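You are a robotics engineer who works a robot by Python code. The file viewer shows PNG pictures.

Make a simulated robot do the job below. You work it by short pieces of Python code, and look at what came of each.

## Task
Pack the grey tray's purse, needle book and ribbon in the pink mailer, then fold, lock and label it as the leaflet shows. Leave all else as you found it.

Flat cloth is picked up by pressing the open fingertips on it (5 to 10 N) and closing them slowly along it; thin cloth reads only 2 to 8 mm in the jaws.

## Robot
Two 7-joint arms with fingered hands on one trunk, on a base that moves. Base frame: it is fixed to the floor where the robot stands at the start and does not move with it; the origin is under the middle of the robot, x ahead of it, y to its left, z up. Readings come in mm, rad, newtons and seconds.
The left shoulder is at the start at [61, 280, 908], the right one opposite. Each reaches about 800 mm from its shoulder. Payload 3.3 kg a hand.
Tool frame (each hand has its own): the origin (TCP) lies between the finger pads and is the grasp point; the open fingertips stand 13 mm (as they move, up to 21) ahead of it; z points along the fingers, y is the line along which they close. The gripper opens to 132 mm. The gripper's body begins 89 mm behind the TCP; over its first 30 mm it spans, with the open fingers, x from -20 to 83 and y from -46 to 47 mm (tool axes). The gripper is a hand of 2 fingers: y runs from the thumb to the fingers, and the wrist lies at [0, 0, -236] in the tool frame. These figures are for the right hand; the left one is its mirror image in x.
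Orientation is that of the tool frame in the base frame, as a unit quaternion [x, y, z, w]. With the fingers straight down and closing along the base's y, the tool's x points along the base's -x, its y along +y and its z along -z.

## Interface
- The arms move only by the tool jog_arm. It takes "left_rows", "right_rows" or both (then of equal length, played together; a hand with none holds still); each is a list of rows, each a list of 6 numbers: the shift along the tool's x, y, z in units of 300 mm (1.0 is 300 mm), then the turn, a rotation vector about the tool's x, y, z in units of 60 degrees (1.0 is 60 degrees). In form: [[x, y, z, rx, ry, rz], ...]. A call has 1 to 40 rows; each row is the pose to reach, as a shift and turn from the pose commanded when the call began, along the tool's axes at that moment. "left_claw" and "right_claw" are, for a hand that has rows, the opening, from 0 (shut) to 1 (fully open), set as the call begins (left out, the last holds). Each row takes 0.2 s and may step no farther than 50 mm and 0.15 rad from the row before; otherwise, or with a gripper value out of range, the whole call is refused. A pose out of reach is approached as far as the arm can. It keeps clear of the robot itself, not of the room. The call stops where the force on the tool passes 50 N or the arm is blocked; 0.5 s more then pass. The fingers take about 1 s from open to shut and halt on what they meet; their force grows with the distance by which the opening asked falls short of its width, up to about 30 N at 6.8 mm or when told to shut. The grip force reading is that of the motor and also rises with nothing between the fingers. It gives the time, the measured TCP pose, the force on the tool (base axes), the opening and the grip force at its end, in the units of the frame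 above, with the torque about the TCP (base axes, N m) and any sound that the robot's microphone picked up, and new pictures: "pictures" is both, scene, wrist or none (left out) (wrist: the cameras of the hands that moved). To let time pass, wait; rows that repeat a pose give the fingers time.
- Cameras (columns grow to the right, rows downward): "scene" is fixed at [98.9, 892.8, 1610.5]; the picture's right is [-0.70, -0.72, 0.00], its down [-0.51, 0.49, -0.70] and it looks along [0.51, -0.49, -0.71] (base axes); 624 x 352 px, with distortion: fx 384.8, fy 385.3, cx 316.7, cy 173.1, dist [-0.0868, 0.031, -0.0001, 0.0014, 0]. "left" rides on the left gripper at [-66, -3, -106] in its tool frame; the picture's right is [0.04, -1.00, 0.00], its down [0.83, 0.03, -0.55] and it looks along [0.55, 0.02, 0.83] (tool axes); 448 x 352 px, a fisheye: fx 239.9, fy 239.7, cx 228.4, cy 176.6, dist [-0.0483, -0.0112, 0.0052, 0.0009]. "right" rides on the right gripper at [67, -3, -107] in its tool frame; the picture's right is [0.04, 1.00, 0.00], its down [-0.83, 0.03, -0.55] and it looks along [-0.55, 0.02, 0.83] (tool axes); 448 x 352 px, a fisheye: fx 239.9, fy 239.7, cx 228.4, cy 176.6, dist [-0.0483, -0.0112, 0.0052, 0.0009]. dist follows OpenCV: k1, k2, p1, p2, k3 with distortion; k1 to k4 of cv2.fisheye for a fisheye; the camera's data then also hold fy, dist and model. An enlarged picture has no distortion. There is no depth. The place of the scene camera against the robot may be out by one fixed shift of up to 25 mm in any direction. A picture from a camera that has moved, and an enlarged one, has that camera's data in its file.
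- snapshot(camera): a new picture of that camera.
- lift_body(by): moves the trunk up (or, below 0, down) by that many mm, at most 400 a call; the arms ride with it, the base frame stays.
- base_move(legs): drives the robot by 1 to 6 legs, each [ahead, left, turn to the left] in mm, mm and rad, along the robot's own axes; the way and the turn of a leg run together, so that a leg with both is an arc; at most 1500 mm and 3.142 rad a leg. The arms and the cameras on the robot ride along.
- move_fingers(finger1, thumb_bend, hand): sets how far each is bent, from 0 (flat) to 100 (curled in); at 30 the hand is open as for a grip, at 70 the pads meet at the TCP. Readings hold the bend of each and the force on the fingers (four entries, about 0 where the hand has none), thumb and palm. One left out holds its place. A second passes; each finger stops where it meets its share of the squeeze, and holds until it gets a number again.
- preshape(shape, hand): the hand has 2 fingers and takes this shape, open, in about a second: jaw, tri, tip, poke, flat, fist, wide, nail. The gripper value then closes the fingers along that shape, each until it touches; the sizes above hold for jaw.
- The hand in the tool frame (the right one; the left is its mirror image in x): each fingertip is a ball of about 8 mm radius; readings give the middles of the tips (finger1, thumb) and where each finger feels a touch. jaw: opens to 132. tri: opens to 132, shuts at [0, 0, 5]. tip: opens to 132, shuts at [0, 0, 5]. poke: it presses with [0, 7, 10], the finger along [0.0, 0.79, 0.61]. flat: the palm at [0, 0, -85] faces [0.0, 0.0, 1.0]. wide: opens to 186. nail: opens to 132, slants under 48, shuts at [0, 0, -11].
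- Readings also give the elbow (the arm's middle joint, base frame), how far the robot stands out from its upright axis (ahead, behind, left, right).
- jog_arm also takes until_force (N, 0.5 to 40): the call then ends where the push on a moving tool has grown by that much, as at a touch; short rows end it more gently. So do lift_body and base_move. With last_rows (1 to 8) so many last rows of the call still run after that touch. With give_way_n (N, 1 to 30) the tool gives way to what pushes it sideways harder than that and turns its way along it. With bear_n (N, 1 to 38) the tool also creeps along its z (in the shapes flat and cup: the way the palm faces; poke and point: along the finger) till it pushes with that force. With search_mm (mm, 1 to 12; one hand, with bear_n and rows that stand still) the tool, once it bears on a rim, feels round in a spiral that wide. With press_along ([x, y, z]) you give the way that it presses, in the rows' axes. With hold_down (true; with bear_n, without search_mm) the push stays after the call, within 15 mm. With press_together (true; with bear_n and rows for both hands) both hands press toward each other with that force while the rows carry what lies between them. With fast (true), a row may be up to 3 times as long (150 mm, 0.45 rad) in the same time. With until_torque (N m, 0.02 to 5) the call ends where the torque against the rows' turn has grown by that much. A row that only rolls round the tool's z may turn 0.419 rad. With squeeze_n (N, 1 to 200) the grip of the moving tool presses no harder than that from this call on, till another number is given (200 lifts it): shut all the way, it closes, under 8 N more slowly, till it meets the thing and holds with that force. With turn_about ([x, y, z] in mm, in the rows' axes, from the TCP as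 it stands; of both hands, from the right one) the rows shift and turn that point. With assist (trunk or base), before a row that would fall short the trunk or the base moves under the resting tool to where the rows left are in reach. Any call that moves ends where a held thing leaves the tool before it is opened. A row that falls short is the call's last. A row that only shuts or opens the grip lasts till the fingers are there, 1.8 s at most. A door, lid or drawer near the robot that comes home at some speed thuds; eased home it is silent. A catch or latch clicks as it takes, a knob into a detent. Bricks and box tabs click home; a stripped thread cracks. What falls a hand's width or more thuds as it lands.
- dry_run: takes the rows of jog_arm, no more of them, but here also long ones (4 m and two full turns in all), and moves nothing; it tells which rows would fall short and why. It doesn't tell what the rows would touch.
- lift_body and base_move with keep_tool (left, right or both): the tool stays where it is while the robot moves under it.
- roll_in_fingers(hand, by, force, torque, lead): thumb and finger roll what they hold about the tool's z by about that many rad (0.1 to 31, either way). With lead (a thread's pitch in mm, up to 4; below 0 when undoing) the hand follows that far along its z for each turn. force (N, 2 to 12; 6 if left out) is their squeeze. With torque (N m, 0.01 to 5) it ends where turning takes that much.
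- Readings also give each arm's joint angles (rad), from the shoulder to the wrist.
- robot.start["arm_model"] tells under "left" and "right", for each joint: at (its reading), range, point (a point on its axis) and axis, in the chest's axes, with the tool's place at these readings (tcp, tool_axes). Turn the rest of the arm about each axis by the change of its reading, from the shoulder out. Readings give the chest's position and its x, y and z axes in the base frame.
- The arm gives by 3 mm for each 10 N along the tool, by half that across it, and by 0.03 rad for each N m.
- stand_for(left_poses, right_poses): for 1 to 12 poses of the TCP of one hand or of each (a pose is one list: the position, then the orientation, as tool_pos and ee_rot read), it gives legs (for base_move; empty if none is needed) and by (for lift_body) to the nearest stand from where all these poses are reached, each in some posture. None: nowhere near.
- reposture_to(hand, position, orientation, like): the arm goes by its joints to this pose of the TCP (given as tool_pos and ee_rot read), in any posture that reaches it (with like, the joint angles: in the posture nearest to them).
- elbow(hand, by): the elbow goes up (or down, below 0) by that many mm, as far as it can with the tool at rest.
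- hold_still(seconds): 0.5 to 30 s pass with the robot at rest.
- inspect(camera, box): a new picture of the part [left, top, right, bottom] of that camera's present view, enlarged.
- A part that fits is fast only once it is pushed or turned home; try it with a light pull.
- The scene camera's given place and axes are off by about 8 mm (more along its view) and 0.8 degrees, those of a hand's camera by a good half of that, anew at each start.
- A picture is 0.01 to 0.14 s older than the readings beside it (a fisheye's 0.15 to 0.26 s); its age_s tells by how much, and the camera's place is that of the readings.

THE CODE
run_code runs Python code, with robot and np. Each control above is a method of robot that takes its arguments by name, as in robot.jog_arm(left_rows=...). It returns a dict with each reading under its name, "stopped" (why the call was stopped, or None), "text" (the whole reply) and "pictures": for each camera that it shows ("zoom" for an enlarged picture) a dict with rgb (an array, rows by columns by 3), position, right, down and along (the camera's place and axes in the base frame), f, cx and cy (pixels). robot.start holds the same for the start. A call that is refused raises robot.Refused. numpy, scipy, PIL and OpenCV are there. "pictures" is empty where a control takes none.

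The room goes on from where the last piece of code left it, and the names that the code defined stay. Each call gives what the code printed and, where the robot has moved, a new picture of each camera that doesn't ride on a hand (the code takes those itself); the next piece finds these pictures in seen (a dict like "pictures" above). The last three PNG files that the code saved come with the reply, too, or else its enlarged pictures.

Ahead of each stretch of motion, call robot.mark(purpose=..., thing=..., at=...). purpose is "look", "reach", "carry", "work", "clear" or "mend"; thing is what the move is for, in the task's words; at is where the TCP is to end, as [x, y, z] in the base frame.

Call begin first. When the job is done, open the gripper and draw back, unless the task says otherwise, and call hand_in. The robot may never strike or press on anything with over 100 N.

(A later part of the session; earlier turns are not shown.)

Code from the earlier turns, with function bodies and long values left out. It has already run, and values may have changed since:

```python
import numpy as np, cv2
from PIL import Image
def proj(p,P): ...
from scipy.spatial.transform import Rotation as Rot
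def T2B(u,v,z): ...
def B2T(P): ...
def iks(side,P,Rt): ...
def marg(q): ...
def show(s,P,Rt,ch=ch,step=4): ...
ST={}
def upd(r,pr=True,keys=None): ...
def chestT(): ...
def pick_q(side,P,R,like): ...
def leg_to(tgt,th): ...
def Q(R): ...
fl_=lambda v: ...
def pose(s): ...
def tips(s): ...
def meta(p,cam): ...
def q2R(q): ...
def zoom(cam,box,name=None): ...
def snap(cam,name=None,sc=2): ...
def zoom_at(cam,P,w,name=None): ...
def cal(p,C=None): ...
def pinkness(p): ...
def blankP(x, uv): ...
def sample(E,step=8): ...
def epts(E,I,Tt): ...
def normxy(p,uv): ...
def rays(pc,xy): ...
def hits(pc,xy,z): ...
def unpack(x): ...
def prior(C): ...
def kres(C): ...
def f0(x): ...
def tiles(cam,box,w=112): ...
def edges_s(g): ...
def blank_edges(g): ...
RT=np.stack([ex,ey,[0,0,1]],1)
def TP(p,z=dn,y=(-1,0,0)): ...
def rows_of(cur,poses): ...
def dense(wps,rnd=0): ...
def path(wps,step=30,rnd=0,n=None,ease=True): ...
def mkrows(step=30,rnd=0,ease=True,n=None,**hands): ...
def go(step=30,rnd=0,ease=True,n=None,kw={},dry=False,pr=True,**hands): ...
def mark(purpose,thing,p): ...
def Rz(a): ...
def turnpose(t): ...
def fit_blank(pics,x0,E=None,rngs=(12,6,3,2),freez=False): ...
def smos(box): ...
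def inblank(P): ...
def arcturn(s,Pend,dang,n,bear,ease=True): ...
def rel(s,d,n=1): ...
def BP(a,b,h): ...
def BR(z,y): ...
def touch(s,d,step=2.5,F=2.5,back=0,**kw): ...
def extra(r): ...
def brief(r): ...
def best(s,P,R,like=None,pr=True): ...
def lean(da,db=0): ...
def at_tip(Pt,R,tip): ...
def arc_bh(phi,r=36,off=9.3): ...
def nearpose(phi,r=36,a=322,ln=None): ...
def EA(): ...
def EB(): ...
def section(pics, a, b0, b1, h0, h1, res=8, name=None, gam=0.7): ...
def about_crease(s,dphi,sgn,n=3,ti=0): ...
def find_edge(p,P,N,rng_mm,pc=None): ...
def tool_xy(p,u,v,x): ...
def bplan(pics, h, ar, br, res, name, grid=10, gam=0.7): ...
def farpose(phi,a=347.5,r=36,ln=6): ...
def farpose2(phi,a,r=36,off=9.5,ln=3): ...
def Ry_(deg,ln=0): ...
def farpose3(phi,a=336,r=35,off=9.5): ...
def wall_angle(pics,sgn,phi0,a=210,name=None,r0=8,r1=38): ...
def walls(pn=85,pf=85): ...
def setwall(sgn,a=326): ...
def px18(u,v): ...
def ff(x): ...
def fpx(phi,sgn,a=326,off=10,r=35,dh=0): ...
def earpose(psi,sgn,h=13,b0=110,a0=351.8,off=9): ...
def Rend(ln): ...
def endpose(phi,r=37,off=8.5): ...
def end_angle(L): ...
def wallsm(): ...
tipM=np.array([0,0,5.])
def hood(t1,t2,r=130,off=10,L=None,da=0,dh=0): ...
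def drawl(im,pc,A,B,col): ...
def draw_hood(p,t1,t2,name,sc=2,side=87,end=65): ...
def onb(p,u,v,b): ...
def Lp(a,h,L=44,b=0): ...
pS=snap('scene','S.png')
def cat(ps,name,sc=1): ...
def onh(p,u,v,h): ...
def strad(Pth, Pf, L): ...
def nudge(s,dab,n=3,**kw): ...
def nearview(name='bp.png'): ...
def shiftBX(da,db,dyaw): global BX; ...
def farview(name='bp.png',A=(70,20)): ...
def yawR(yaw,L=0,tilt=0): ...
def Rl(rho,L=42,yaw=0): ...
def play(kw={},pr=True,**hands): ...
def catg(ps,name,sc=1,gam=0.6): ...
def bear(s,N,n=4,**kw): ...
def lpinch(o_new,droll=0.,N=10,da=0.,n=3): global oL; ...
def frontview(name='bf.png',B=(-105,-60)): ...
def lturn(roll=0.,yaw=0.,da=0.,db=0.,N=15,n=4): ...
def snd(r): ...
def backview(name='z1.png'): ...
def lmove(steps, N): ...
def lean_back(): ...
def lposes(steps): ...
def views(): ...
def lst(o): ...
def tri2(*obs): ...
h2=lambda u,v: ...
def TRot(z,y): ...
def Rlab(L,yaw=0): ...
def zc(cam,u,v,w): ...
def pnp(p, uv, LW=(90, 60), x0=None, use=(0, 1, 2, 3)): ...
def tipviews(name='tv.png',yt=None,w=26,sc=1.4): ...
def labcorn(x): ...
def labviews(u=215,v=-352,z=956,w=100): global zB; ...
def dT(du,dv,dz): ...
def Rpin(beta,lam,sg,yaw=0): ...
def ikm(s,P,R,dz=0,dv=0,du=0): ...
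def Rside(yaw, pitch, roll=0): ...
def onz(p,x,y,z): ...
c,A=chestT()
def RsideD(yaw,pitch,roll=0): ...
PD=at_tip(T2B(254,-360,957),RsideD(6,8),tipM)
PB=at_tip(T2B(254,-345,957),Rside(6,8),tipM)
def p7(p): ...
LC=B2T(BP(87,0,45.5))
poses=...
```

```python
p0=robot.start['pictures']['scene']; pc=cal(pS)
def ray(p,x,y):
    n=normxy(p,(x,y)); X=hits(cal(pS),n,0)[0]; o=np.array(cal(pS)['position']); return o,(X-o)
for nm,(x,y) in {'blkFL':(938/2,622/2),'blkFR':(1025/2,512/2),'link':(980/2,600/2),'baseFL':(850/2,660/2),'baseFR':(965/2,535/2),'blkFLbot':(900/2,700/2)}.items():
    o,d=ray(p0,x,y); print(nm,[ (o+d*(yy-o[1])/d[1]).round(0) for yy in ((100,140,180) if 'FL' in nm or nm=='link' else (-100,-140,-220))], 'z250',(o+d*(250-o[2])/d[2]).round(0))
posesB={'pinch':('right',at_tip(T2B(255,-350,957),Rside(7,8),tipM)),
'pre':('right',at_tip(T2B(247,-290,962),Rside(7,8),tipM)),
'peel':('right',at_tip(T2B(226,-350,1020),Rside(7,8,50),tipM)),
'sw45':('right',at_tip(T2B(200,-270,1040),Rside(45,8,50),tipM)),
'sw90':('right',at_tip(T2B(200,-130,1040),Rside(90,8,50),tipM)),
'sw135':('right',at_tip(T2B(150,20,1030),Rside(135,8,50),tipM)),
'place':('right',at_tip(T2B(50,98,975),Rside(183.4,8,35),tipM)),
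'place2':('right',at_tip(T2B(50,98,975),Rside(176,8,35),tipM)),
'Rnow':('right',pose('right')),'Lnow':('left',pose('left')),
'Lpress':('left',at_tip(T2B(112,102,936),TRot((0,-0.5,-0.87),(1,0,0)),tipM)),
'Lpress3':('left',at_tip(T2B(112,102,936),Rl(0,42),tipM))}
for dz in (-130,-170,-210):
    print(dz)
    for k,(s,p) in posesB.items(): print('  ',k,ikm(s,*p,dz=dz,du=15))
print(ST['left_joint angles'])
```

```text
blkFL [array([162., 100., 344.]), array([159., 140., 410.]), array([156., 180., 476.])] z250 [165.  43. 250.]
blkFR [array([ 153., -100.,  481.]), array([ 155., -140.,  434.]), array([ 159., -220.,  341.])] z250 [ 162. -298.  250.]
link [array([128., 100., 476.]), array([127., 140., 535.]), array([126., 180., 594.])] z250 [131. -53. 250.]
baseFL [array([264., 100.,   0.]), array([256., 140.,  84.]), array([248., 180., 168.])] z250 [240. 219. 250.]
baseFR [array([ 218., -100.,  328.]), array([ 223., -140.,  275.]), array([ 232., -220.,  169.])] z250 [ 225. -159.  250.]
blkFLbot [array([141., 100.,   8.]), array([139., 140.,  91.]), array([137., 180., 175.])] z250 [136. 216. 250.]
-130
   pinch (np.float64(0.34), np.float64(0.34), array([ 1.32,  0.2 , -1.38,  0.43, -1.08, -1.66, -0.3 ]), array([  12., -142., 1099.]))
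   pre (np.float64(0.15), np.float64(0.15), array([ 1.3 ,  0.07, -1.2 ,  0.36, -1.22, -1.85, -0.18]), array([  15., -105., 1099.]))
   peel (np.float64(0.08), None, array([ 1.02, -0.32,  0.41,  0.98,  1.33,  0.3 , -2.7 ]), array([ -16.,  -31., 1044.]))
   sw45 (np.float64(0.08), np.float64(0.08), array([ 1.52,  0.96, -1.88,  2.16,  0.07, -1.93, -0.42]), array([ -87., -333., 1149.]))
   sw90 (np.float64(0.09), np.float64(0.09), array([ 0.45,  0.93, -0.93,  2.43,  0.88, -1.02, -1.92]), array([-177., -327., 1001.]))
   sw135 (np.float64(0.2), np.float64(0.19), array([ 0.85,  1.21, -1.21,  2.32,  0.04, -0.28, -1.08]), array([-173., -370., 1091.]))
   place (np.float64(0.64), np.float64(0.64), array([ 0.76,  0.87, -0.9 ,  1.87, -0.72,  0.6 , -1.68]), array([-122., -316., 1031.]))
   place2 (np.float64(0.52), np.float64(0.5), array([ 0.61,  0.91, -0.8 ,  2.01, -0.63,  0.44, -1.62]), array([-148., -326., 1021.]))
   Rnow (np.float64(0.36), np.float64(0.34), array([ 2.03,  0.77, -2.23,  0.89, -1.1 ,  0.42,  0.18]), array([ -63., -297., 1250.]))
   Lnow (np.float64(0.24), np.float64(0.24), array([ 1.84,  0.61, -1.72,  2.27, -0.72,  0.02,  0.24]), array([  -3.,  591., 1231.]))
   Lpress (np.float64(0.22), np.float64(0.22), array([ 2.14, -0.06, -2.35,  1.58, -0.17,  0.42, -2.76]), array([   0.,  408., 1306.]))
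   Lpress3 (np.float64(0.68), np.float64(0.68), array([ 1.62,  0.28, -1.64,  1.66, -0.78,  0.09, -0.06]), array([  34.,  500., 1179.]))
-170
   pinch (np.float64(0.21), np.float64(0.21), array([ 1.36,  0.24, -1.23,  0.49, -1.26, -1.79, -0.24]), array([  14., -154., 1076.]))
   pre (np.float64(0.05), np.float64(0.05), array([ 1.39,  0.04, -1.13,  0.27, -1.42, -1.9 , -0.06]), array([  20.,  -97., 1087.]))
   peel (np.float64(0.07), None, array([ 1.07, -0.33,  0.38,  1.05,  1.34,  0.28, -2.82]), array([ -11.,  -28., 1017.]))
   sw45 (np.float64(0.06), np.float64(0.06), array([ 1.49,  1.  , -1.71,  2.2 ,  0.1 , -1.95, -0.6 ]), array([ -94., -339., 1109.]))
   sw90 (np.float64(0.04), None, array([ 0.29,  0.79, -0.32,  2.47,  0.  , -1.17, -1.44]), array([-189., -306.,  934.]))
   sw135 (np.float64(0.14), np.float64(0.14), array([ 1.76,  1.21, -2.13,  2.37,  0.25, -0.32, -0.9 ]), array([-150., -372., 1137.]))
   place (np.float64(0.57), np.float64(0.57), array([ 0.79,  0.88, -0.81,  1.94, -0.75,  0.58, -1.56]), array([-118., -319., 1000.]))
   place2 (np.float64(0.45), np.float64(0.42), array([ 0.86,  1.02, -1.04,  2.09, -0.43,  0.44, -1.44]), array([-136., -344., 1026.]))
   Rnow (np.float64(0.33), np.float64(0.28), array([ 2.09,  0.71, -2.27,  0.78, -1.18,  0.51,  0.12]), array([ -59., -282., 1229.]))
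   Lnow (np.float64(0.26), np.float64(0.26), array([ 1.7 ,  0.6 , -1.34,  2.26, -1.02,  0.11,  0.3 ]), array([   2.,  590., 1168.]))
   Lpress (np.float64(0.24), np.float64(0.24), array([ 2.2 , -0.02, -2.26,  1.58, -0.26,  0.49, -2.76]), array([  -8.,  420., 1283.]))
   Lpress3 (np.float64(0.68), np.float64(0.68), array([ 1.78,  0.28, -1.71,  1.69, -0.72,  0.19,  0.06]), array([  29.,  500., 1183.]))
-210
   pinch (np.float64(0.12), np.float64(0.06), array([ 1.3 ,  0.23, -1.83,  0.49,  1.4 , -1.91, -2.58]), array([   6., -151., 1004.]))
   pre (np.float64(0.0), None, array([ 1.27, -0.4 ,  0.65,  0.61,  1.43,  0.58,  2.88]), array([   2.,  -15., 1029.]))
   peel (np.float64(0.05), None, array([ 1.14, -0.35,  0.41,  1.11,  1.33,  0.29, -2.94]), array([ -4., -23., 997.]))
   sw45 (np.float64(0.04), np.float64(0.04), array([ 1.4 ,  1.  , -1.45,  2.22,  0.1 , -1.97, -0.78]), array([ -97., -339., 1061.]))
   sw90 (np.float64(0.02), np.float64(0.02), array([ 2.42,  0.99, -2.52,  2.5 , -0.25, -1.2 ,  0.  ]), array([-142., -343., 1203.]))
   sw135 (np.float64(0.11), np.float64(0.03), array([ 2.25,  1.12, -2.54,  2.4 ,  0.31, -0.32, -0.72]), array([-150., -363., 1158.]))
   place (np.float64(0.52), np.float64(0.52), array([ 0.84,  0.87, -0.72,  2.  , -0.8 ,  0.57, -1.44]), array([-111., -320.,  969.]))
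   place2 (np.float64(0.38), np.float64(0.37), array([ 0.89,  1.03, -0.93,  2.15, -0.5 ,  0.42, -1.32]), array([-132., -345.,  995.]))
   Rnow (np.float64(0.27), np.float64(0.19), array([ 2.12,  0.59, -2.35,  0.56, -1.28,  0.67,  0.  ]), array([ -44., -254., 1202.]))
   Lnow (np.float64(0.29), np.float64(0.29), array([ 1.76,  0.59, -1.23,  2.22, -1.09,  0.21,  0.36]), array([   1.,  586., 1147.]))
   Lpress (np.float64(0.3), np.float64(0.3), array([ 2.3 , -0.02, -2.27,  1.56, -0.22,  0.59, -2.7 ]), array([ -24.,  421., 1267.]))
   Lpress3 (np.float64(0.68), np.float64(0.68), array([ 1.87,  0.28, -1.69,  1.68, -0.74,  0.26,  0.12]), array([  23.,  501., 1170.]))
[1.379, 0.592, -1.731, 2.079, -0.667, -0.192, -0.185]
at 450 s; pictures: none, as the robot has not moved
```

```python
def sols(s,P,R,dz=0,dv=0,du=0):
    c,A=chestT(); c=c+RT@np.array([du,dv,dz]); q,E=iks(s,A.T@(np.array(P)-c),A.T@R)
    return q,np.array([B2T(c+A@e) for e in E])
def track(s,seq,q0,lam=0.6):
    q=np.array(q0)
    for nm,P,R,dz,dv,du in seq:
        Qs,E=sols(s,P,R,dz,dv,du)
        if len(Qs)==0: print(nm,'none'); continue
        m=marg(Qs); cost=np.linalg.norm(Qs-q,axis=1)-lam*np.minimum(m,0.6)*2
        i=np.argmin(cost); print(nm,Qs[i].round(2),'m',round(m[i],2),'jump',round(np.abs(Qs[i]-q).max(),2),'elbow',E[i].round(0)); q=Qs[i]
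    return q
PL,RL=pose('left'); PR,RR=pose('right')
seq=[(f'L dv{dv}',PL,RL,0,dv,0) for dv in range(0,-341,-68)]+[(f'L dz{dz}',PL,RL,dz,-340,-dz*0.08) for dz in range(-40,-201,-40)]
seq+=[('Lpress',*at_tip(T2B(106,101,935),RL,tipM),-200,-340,15)]
track('left',seq,ST['left_joint angles'])
seq=[(f'R dv{dv}',PR,RR,0,dv,0) for dv in range(0,-341,-68)]+[(f'R dz{dz}',PR,RR,dz,-340,-dz*0.08) for dz in range(-40,-201,-40)]
pre=at_tip(T2B(250,-418,962),RsideD(5,8),tipM)
for i,(P,R) in enumerate(path([(PR,RR),pre],n=6,ease=False)): seq.append((f'sw{i}',P,R,-200,-340,15))
for k in ('pinch','peel'): seq.append((k,*poses[k][1],-200,-340,15))
for i,(P,R) in enumerate(path([poses['peel'][1],at_tip(T2B(103,90,1000),RsideD(-3.4,8,45),tipM)],n=5,ease=False)): seq.append((f'c{i}',P,R,-200,-340,15))
seq.append(('place',*poses['place'][1],-200,-340,15))
track('right',seq,ST['right_joint angles'])
```

```text
L dv0 [ 1.43  0.59 -1.8   2.06 -0.61 -0.16 -0.18] m 0.45 jump 0.07 elbow [ -12.  586. 1256.]
L dv-68 [ 1.51  0.81 -1.92  2.14 -0.54 -0.05 -0.3 ] m 0.38 jump 0.22 elbow [ -45.  573. 1276.]
L dv-136 [ 1.41  1.05 -1.77  2.14 -0.67  0.08 -0.48] m 0.37 jump 0.24 elbow [ -98.  554. 1266.]
L dv-204 [ 1.37  1.24 -1.71  2.08 -0.75  0.25 -0.66] m 0.44 jump 0.19 elbow [-145.  514. 1272.]
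L dv-272 [ 1.57  1.36 -1.93  1.95 -0.77  0.44 -0.84] m 0.56 jump 0.22 elbow [-175.  460. 1290.]
L dv-340 [ 1.56  1.43 -1.88  1.75 -0.93  0.61 -1.08] m 0.54 jump 0.24 elbow [-193.  397. 1290.]
L dz-40 [ 2.01  1.46 -2.22  1.82 -1.    0.64 -1.02] m 0.35 jump 0.45 elbow [-201.  400. 1268.]
L dz-80 [ 1.21  1.5  -1.16  1.85 -1.27  0.64 -1.02] m 0.19 jump 1.05 elbow [-206.  402. 1214.]
L dz-120 [ 2.08  1.51 -1.92  1.88 -1.32  0.72 -0.96] m 0.15 jump 0.86 elbow [-207.  402. 1194.]
L dz-160 [ 0.03  1.92 -0.06  1.95 -0.89  0.92 -0.78] m 0.56 jump 2.05 elbow [-222.  388. 1239.]
L dz-200 [ 0.11  2.01 -0.07  1.94 -0.87  1.02 -0.72] m 0.56 jump 0.11 elbow [-230.  379. 1225.]
Lpress [-0.63  2.15  0.48  1.83 -0.5   0.84 -0.42] m 0.42 jump 0.74 elbow [-126.  348. 1221.]
R dv0 [ 1.54  0.72 -1.78  0.59 -1.03  0.22 -0.06] m 0.44 jump 0.07 elbow [ -51. -281. 1285.]
R dv-68 [ 1.63  0.77 -1.91  1.02 -0.95  0.09  0.3 ] m 0.51 jump 0.43 elbow [ -60. -361. 1302.]
R dv-136 [ 1.68  0.7  -1.98  1.21 -0.94  0.    0.54] m 0.53 jump 0.24 elbow [ -48. -413. 1313.]
R dv-204 [ 1.69  0.58 -1.98  1.29 -0.97 -0.07  0.72] m 0.5 jump 0.18 elbow [ -29. -451. 1316.]
R dv-272 [ 1.71  0.41 -2.02  1.3  -0.97 -0.08  0.9 ] m 0.49 jump 0.18 elbow [ -10. -476. 1323.]
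R dv-340 [ 1.7   0.22 -2.01  1.23 -1.01 -0.08  1.02] m 0.46 jump 0.19 elbow [   4. -491. 1322.]
R dz-40 [ 1.82  0.23 -2.04  1.3  -1.04 -0.01  1.08] m 0.43 jump 0.11 elbow [   2. -494. 1314.]
R dz-80 [ 1.94  0.22 -2.1   1.35 -1.04  0.1   1.14] m 0.43 jump 0.13 elbow [  -3. -492. 1309.]
R dz-120 [ 2.03  0.23 -2.07  1.36 -1.09  0.16  1.14] m 0.37 jump 0.09 elbow [  -9. -493. 1293.]
R dz-160 [ 2.13  0.22 -2.09  1.36 -1.12  0.26  1.14] m 0.35 jump 0.1 elbow [ -17. -489. 1278.]
R dz-200 [ 2.24  0.19 -2.14  1.33 -1.11  0.38  1.14] m 0.35 jump 0.12 elbow [ -29. -481. 1265.]
sw0 [ 2.19  0.4  -2.1   1.36 -0.98  0.46  1.08] m 0.46 jump 0.21 elbow [ -35. -540. 1248.]
sw1 [ 2.07  0.57 -1.98  1.31 -0.94  0.56  0.96] m 0.52 jump 0.18 elbow [ -39. -586. 1213.]
sw2 [ 1.97  0.68 -1.94  1.22 -0.82  0.75  0.9 ] m 0.62 jump 0.19 elbow [ -44. -612. 1182.]
sw3 [ 1.82  0.73 -1.87  1.05 -0.74  0.99  0.84] m 0.69 jump 0.23 elbow [ -42. -623. 1147.]
sw4 [ 1.66  0.7  -1.82  0.83 -0.62  1.27  0.84] m 0.74 jump 0.28 elbow [ -33. -617. 1111.]
sw5 [ 1.46  0.61 -1.73  0.53 -0.35  1.58  1.02] m 0.43 jump 0.31 elbow [ -21. -595. 1066.]
pinch [ 1.44  0.62 -1.63  0.74 -0.39  1.35  1.02] m 0.65 jump 0.22 elbow [ -22. -596. 1062.]
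peel [ 1.49  0.76 -1.34  0.99 -0.87  1.16  1.68] m 0.6 jump 0.66 elbow [ -43. -630. 1085.]
c0 [ 1.31  0.72 -1.13  1.33 -0.74  0.84  1.86] m 0.73 jump 0.34 elbow [ -43. -624. 1050.]
c1 [ 1.24  0.58 -1.07  1.48 -0.69  0.59  1.92] m 0.78 jump 0.24 elbow [ -25. -589. 1027.]
c2 [ 1.21  0.38 -1.07  1.5  -0.66  0.4   1.92] m 0.78 jump 0.2 elbow [  -5. -534. 1012.]
c3 [ 1.24  0.15 -1.18  1.41 -0.56  0.29  1.92] m 0.55 jump 0.22 elbow [   9. -469. 1014.]
c4 [ 1.3  -0.11 -1.3   1.19 -0.45  0.28  1.92] m 0.29 jump 0.26 elbow [   9. -391. 1028.]
place [ 1.28 -0.11 -1.37  1.17 -0.37  0.31  1.74] m 0.29 jump 0.18 elbow [   7. -391. 1020.]
at 450 s; pictures: none, as the robot has not moved
```

```python
print('table yaw',np.arctan2(RT[1,0],RT[0,0]))
for L_ in (15,22,28):
    Lr=at_tip(T2B(100,165,985),Rl(0,L_),tipM); print('lean',L_)
    seq=[(f'L dv{dv}',*Lr,0,dv,0) for dv in range(0,-346,-115)]+[(f'L dz{dz}',*Lr,dz,-345,-dz*0.08) for dz in range(-67,-202,-67)]
    seq+=[('Lpress',*at_tip(T2B(106,101,935),Rl(0,L_),tipM),-200,-345,15)]
    track('left',seq,ST['left_joint angles'])
pre=at_tip(T2B(251,-405,960),RsideD(5,8),tipM)
r=robot.stand_for(right_poses=[p7(pre),p7(poses['pinch'][1]),p7(poses['peel'][1]),p7(poses['place'][1])]); print(r['text'])
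r=robot.stand_for(right_poses=[p7(pre),p7(poses['pinch'][1]),p7(poses['peel'][1]),p7(poses['place'][1])],left_poses=[p7(at_tip(T2B(106,101,935),Rl(0,20),tipM))]); print(r['text'])
```

```text
table yaw 0.34095149283560816
lean 15
L dv0 [ 1.75  0.02 -1.92  1.44 -0.98  0.22  0.  ] m 0.42 jump 0.63 elbow [  19.  426. 1341.]
L dv-115 [ 1.78  0.39 -1.95  1.73 -0.98  0.17 -0.12] m 0.49 jump 0.37 elbow [   9.  419. 1346.]
L dv-230 [ 1.86  0.71 -2.08  1.82 -0.96  0.22 -0.36] m 0.49 jump 0.32 elbow [ -33.  389. 1352.]
L dv-345 [ 1.92  0.96 -2.16  1.71 -1.04  0.32 -0.72] m 0.41 jump 0.36 elbow [ -82.  330. 1347.]
L dz-67 [ 2.18  0.95 -2.26  1.78 -1.11  0.46 -0.66] m 0.31 jump 0.26 elbow [ -93.  329. 1324.]
L dz-134 [ 2.37  0.92 -2.27  1.77 -1.22  0.6  -0.66] m 0.24 jump 0.19 elbow [-103.  323. 1291.]
L dz-201 [ 2.53  0.84 -2.29  1.69 -1.35  0.76 -0.72] m 0.12 jump 0.16 elbow [-110.  309. 1259.]
Lpress [ 2.36  0.79 -2.2   1.84 -1.13  0.62 -0.42] m 0.33 jump 0.3 elbow [ -80.  296. 1244.]
lean 22
L dv0 [ 1.67  0.16 -1.83  1.54 -0.94  0.13 -0.06] m 0.53 jump 0.54 elbow [  22.  465. 1320.]
L dv-115 [ 1.75  0.51 -1.95  1.78 -0.87  0.16 -0.18] m 0.59 jump 0.35 elbow [  -1.  450. 1334.]
L dv-230 [ 1.73  0.84 -1.91  1.81 -0.99  0.23 -0.48] m 0.48 jump 0.33 elbow [ -50.  417. 1323.]
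L dv-345 [ 1.79  1.05 -2.    1.65 -1.06  0.38 -0.84] m 0.4 jump 0.36 elbow [ -97.  345. 1324.]
L dz-67 [ 2.03  1.06 -2.06  1.72 -1.18  0.48 -0.78] m 0.29 jump 0.24 elbow [-105.  348. 1293.]
L dz-134 [ 2.37  1.   -2.29  1.74 -1.17  0.66 -0.72] m 0.28 jump 0.33 elbow [-115.  339. 1278.]
L dz-201 [ 2.5   0.94 -2.25  1.65 -1.35  0.8  -0.78] m 0.12 jump 0.17 elbow [-117.  327. 1240.]
Lpress [ 2.31  0.91 -2.13  1.83 -1.13  0.63 -0.48] m 0.34 jump 0.3 elbow [ -90.  320. 1221.]
lean 28
L dv0 [ 1.6   0.26 -1.78  1.6  -0.88  0.08 -0.12] m 0.59 jump 0.48 elbow [  20.  495. 1301.]
L dv-115 [ 1.71  0.6  -1.96  1.81 -0.77  0.17 -0.24] m 0.61 jump 0.34 elbow [ -11.  474. 1324.]
L dv-230 [ 1.71  0.91 -1.94  1.8  -0.88  0.29 -0.54] m 0.59 jump 0.31 elbow [ -64.  432. 1317.]
L dv-345 [ 1.78  1.09 -2.03  1.6  -0.99  0.48 -0.9 ] m 0.48 jump 0.36 elbow [-107.  352. 1319.]
L dz-67 [ 2.02  1.12 -2.08  1.68 -1.12  0.56 -0.84] m 0.35 jump 0.24 elbow [-115.  356. 1285.]
L dz-134 [ 2.33  1.07 -2.27  1.7  -1.15  0.71 -0.78] m 0.3 jump 0.32 elbow [-123.  350. 1263.]
L dz-201 [ 2.56  0.98 -2.38  1.65 -1.22  0.88 -0.78] m 0.19 jump 0.22 elbow [-129.  336. 1237.]
Lpress [ 2.39  0.95 -2.3   1.84 -0.95  0.69 -0.48] m 0.26 jump 0.3 elbow [-106.  330. 1222.]
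legs: [[-75.0, -450.0, 0.0], [0.0, 0.0, 1.047]]
by: -200.0
legs: None
by: None
at 450 s; pictures: scene
```

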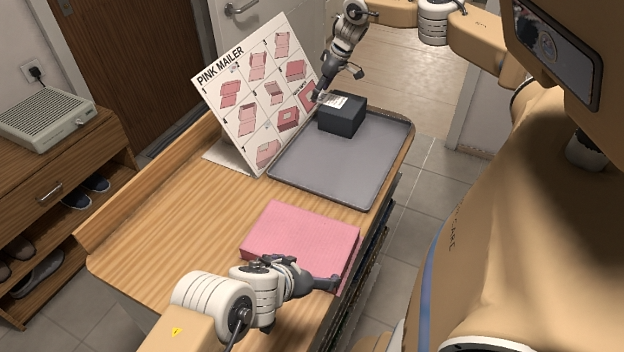

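```python
f=lambda r:None if r is None else (float(r[0]),None if r[1] is None else float(r[1]))
for dz in (-130,-160,-190):
    for dv in (-390,-420,-450):
        print('pick',dz,dv,{k:f(ikm('right',*p,dz=dz,dv=dv,du=2)) for k,p in (('pre',pre),('pinch',poses['pinch'][1]),('peel',poses['peel'][1]),('now',at_tip(T2B(243,-354,995),RR,tipM)))})
    for dv in (0,-80,-160,-240):
        print('   place',dz,dv,f(ikm('right',*poses['place'][1],dz=dz,dv=dv,du=2)),f(ikm('right',*at_tip(T2B(80,99,935),TRot((0,0.64,-0.77),(1,0,0)),tipM),dz=dz,dv=dv,du=2)),f(ikm('right',*at_tip(T2B(80,99,935),RsideD(0,50,0),tipM),dz=dz,dv=dv,du=2)),[f(ikm('left',*at_tip(T2B(106,101,935),Rl(0,L_),tipM),dz=dz,dv=dv,du=2)) for L_ in (28,42)])
print('left ride',f(ikm('left',PL,RL,dz=-160,du=10)))
```

```text
pick -130 -390 {'pre': (0.23, 0.23), 'pinch': (0.45, 0.45), 'peel': (0.91, 0.91), 'now': (0.39, 0.39)}
pick -130 -420 {'pre': (0.5, 0.5), 'pinch': (0.55, 0.55), 'peel': (0.99, 0.99), 'now': (0.36, 0.36)}
pick -130 -450 {'pre': (0.6, 0.6), 'pinch': (0.61, 0.61), 'peel': (1.0, 1.0), 'now': (0.27, 0.27)}
   place -130 0 (0.94, 0.94) (0.24, 0.24) (0.63, 0.63) [(0.46, 0.46), (0.67, 0.67)]
   place -130 -80 (0.94, 0.94) (0.18, 0.18) (0.72, 0.72) [(0.63, 0.63), (0.71, 0.71)]
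   place -130 -160 (0.84, 0.84) (0.18, 0.18) (0.57, 0.57) [(0.55, 0.55), (0.64, 0.64)]
   place -130 -240 (0.59, 0.59) (0.23, 0.23) (0.29, 0.29) [(0.5, 0.5), (0.65, 0.65)]
pick -160 -390 {'pre': (0.52, 0.52), 'pinch': (0.63, 0.63), 'peel': (0.93, 0.93), 'now': (0.36, 0.36)}
pick -160 -420 {'pre': (0.65, 0.65), 'pinch': (0.7, 0.7), 'peel': (1.01, 1.01), 'now': (0.34, 0.34)}
pick -160 -450 {'pre': (0.73, 0.73), 'pinch': (0.74, 0.74), 'peel': (1.02, 1.02), 'now': (0.25, 0.25)}
   place -160 0 (0.89, 0.89) (0.18, 0.18) (0.62, 0.62) [(0.46, 0.46), (0.67, 0.67)]
   place -160 -80 (0.89, 0.89) (0.12, 0.12) (0.71, 0.71) [(0.62, 0.62), (0.7, 0.7)]
   place -160 -160 (0.86, 0.86) (0.23, 0.23) (0.57, 0.57) [(0.6, 0.6), (0.62, 0.62)]
   place -160 -240 (0.61, 0.61) (0.21, 0.21) (0.29, 0.29) [(0.56, 0.56), (0.63, 0.63)]
pick -190 -390 {'pre': (0.63, 0.63), 'pinch': (0.73, 0.73), 'peel': (0.94, 0.94), 'now': (0.37, 0.37)}
pick -190 -420 {'pre': (0.74, 0.74), 'pinch': (0.79, 0.79), 'peel': (0.97, 0.97), 'now': (0.32, 0.32)}
pick -190 -450 {'pre': (0.82, 0.82), 'pinch': (0.83, 0.83), 'peel': (0.96, 0.96), 'now': (0.21, 0.21)}
   place -190 0 (0.85, 0.85) (0.12, 0.12) (0.61, 0.61) [(0.46, 0.46), (0.67, 0.67)]
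   place -190 -80 (0.84, 0.84) (0.12, 0.12) (0.71, 0.71) [(0.65, 0.65), (0.69, 0.69)]
   place -190 -160 (0.87, 0.87) (0.24, 0.24) (0.57, 0.57) [(0.58, 0.58), (0.61, 0.61)]
   place -190 -240 (0.63, 0.63) (0.23, 0.23) (0.29, 0.29) [(0.46, 0.46), (0.61, 0.61)]
left ride (0.26, 0.26)
at 450 s; pictures: none, as the robot has not moved
```

```python
Rup=at_tip(T2B(243,-354,993),RR,tipM)
Lready=at_tip(T2B(101,175,982),Rl(0,42),tipM)
mark('reach','label',poses['pinch'][1])
r=go(left=[Lready],right=[Rup],step=25,kw=dict(left_claw=0.87))
r=upd(robot.base_move(legs=[[5,-410,0]],keep_tool='right')); extra(r)
print(r['text'][:600])
print(B2T(pose('right')[0]),B2T(pose('left')[0]),B2T(np.r_[ST['robot x, y, heading'][:2],0]),ST['robot x, y, heading'])
```

```text
t 451.1 stopped: None
  left T [101.7 177.9 987.8] F [-0.3 -0.1 -0.6] open 114.2 ff 0.1 0.1 q [ 1.43  0.48 -1.69  1.71 -0.69  0.06 -0.3 ]
  right T [ 241.2 -351.9  995.8] F [-0.6  0.1  0.3] open 54.9 ff 0.0 0.0 q [ 1.58  0.84 -1.69  0.82 -1.1   0.09 -0.  ]
t 459.8 stopped: None
  left T [  97.1 -234.5  987.9] F [-0.2 -0.2 -0.1] open 114.2 ff 0.0 0.0 q [ 1.43  0.49 -1.69  1.72 -0.7   0.06 -0.3 ]
  right T [ 241.6 -355.6  998.2] F [-1.2 -0.1  0. ] open 55.1 ff 0.1 0.0 q [ 1.55  0.06 -1.56  1.04 -1.33 -0.34  0.92]
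time_s: 459.8
left_tool_pos: [614.0, 258.3, 987.9]
left_ee_rot: [0.778, -0.516, 0.297, 0.2]
left_contact_force: [-0.1, -0.3, -0.1]
left_torque: [0.02, 0.0, 0.02]
left_opening: 114.2
left_gripper_force: 0.0
left_shape: jaw
left_bend: [35.0, 35.0]
left_finger forces: [0.0, 0.0, 0.0, 0.0, 0.0, 0.1]
left_fingertips: [[-0.2, 66.1, 4.9], [-0.4, -66.0, 4.7]]
left_joint angles: [1.433, 0.489, -1.689, 1.721, -0.7, 0.056, -0.297]
left_elbow: [387.0, 585.9, 1251.5]
right_tool_pos: [790.7, 192.5, 998.2]
right_ee_rot: [-0.164, 0.968, 0.035, 0.188]
right_contact_force: [-1.1, -0.5, 0.0]
right_torque: [0.0, 
[ 241.59 -355.58  998.2 ] [  97.07 -234.48  987.9 ] [-305.32 -234.85    0.  ] [234.9, 123.4, 0.314]
at 460 s; pictures: scene
```

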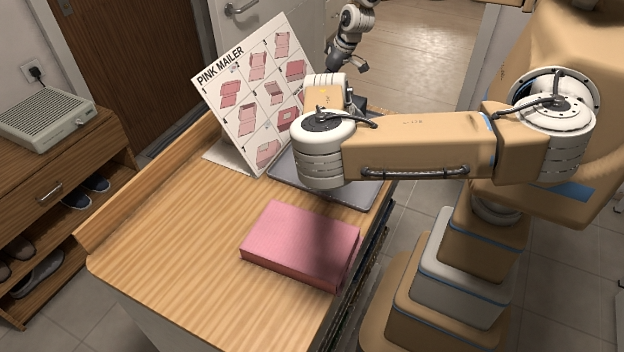

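```python
r=upd(robot.lift_body(by=-160,keep_tool='both')); extra(r)
print(B2T(pose('right')[0]),B2T(pose('left')[0]),B2T(chestT()[0]),ST['chest axes'])
s=snap('left','l0.png'); s=snap('right','r0.png')
mid=at_tip(T2B(246,-405,990),RsideD(5,45),tipM)
pre=at_tip(T2B(251,-408,960),RsideD(5,8),tipM)
go(right=[mid,pre],step=25,rnd=15,dry=True)
```

```text
t 463.0 stopped: None
  left T [  95.9 -234.   988.5] F [ 0.6  0.7 -0.4] open 114.2 ff 0.1 0.0 q [ 1.79  0.52 -1.49  1.85 -0.94  0.25  0.01]
  right T [ 241.6 -352.7  998.1] F [ 0.4  0.4 -0.7] open 55.1 ff 0.1 0.0 q [ 2.02  0.02 -1.69  1.04 -1.46  0.08  1.  ]
[ 241.56 -352.7   998.1 ] [  95.88 -233.95  988.5 ] [-290.63 -237.41 1139.9 ] [[0.9498, 0.3092, -0.048], [-0.3096, 0.9509, -0.0006], [0.0455, 0.0155, 0.9988]]
DRY: every row is in reach
right fingertips at the last pose, as now bent (base frame): [[817.0, 148.0, 994.0], [819.0, 137.0, 923.0]]
at 463 s; pictures: scene, l0.png, r0.png
```

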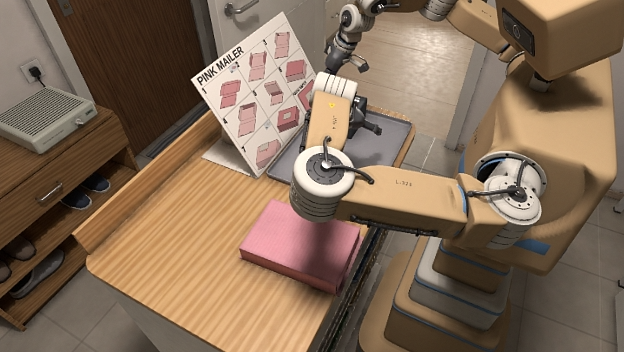

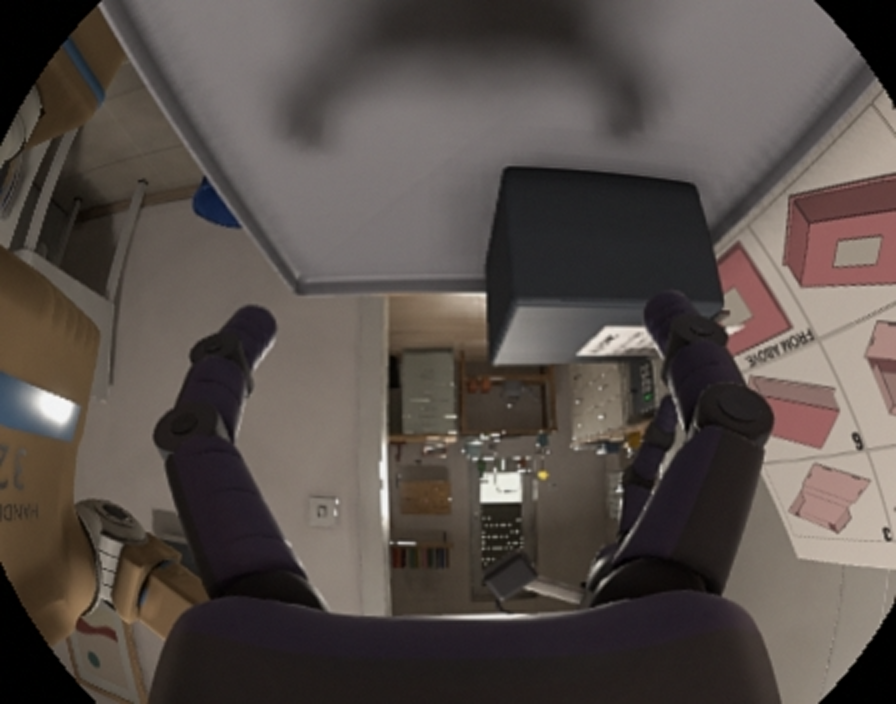

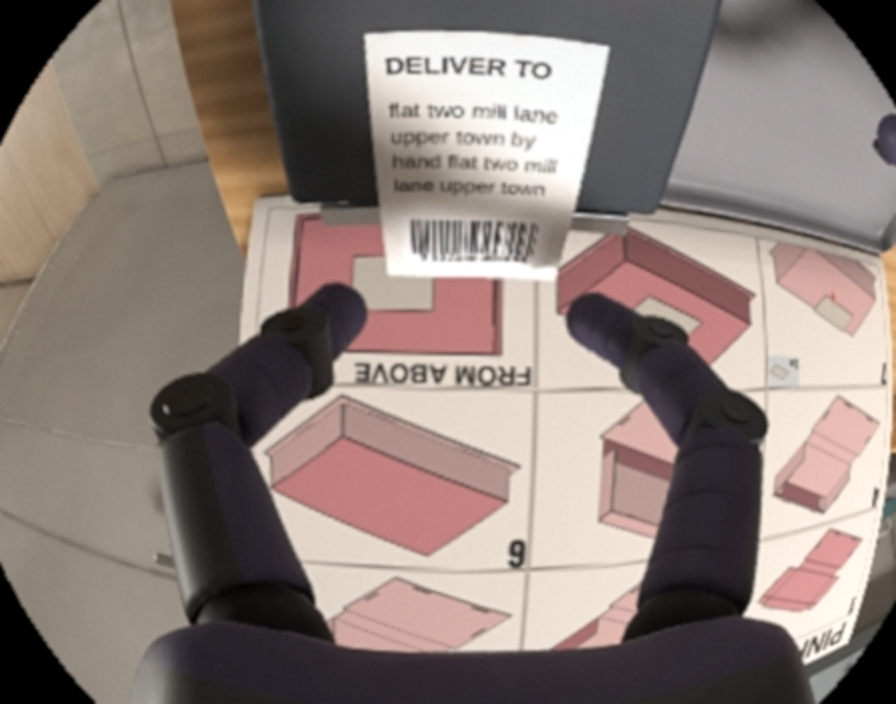

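```python
RD=RsideD(2,10)
pre=at_tip(T2B(253,-406,959),RD,tipM); pin=at_tip(T2B(255,-355,957),RD,tipM)
mid=at_tip(T2B(247,-405,990),RsideD(3,45),tipM)
go(right=[mid,pre,pin],step=25,rnd=10,dry=True)
mark('reach','label',pin)
r=go(right=[mid,pre],step=25,rnd=15,kw=dict(right_claw=26/186))
print([B2T(t).round(1) for t in tips('right')])
s=snap('right','r0.png'); s=snap('left','l0.png')
```

```text
DRY: every row is in reach
right fingertips at the last pose, as now bent (base frame): [[802.0, 201.0, 991.0], [806.0, 188.0, 920.0]]
t 467.5 stopped: None
  left T [  96.8 -235.2  988.7] F [0.3 0.1 0. ] open 114.2 ff 0.0 0.1 q [ 1.79  0.52 -1.49  1.85 -0.94  0.25  0.01]
  right T [ 251.6 -413.4  960.1] F [ 0.6 -0.3  0.4] open 27.6 ff 0.0 0.0 q [ 1.46  0.34 -1.75  0.31 -0.53  1.56  0.82]
[array([ 251.8, -404.8,  979.9]), array([ 251.5, -413.2,  938.4])]
at 468 s; pictures: scene, r0.png, l0.png
```

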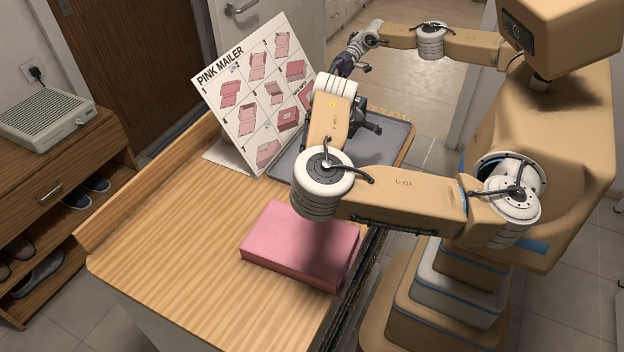

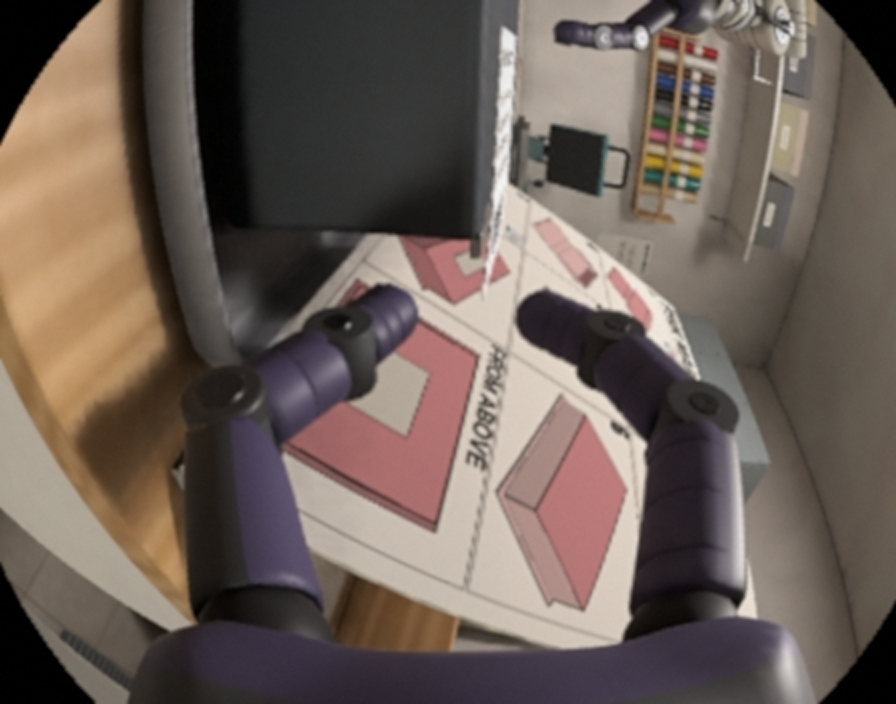

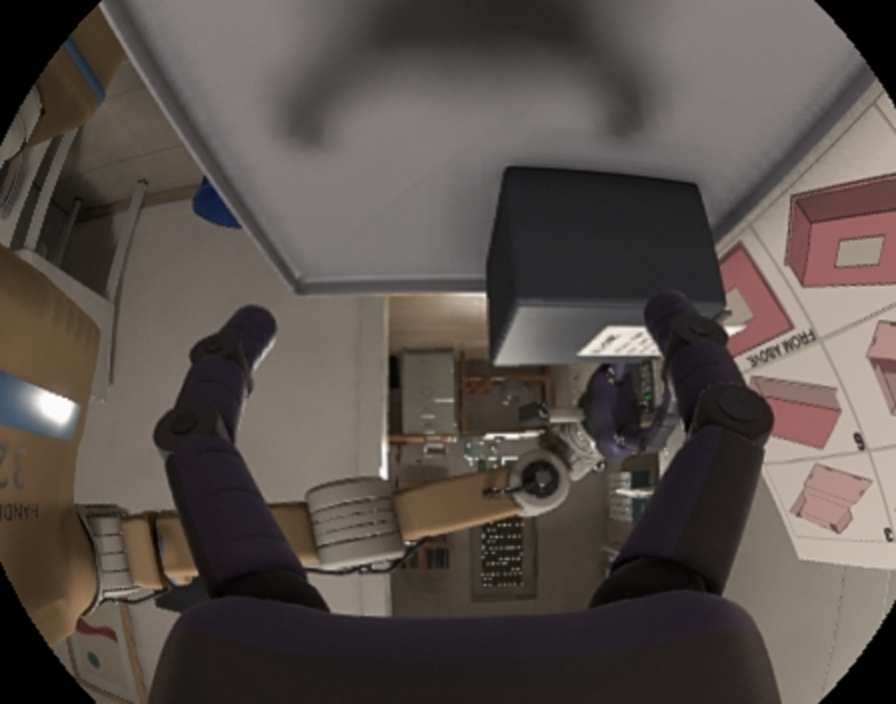

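```python
def overlay(z,pts,name,sc=2,gam=0.8,lines=[]):
    pc=cal(z); im=cv2.resize((255*(z['rgb']/255.)**gam).astype('uint8'),None,fx=sc,fy=sc,interpolation=cv2.INTER_CUBIC)
    for X in pts:
        c=proj(pc,np.array(X)[None])[0]; cv2.circle(im,(int((c[0]+.5)*sc),int((c[1]+.5)*sc)),4,(0,255,0),1)
    for A_,B_ in lines:
        cc=proj(pc,np.linspace(A_,B_,12)); cv2.polylines(im,[((cc+.5)*sc).astype(np.int32)],False,(0,255,255),1)
    Image.fromarray(im).save(name)
labc=[T2B(265,-382,957),T2B(265,-322,957),T2B(175,-382,957),T2B(175,-322,957),T2B(239,-402,955),T2B(239,-302,955)]
z1=zoom('right',[185,85,305,180]); overlay(z1,labc+list(tips('right')),'o1.png')
z2=zoom('right',[200,0,320,95]); overlay(z2,labc,'o2.png')
```

```text
at 468 s; pictures: o1.png, o2.png
```

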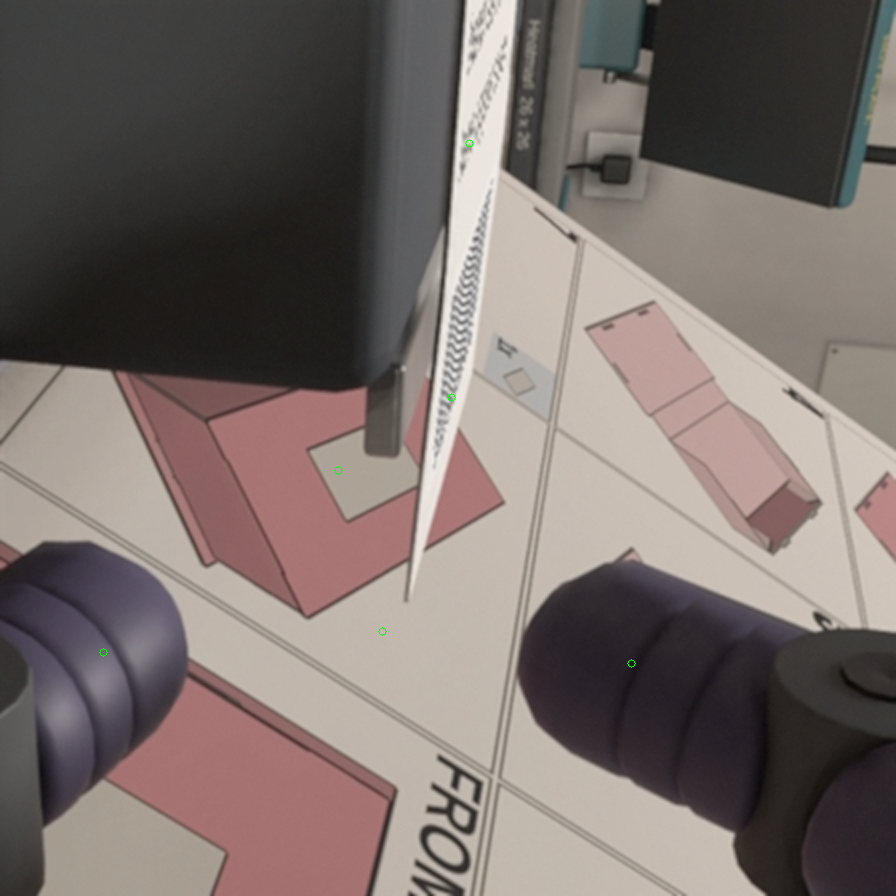

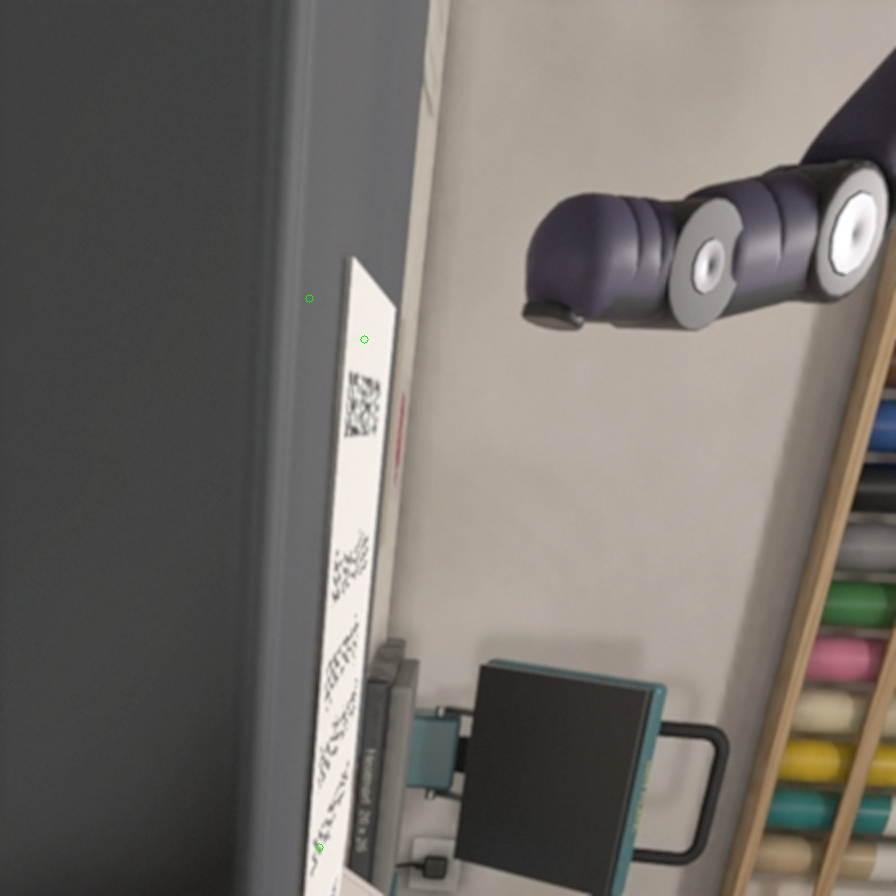

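```python
pin=at_tip(T2B(254,-353,960),RD,tipM)
mark('reach','label',pin)
r=go(right=[pin],step=15,kw=dict(until_force=4))
print([B2T(t).round(1) for t in tips('right')])
s=snap('right','r0.png')
z1=zoom('right',[175,105,295,200]); overlay(z1,labc+list(tips('right')),'o1.png',sc=2)
z2=zoom('left',[280,130,400,225]); overlay(z2,labc+list(tips('right')),'o2.png',sc=2)
```

```text
t 470.3 stopped: None
  left T [  96.9 -235.   988.8] F [-0.2  0.4 -0.8] open 114.2 ff 0.1 0.0 q [ 1.8   0.52 -1.49  1.85 -0.94  0.26  0.02]
  right T [ 254.6 -358.5  960.4] F [ 0.   0.4 -0.5] open 27.6 ff 0.0 0.1 q [ 1.47  0.27 -1.63  0.36 -0.76  1.4   0.66]
[array([ 254.7, -349.9,  980.2]), array([ 254.4, -358.4,  938.7])]
at 470 s; pictures: scene, r0.png, o1.png, o2.png
```

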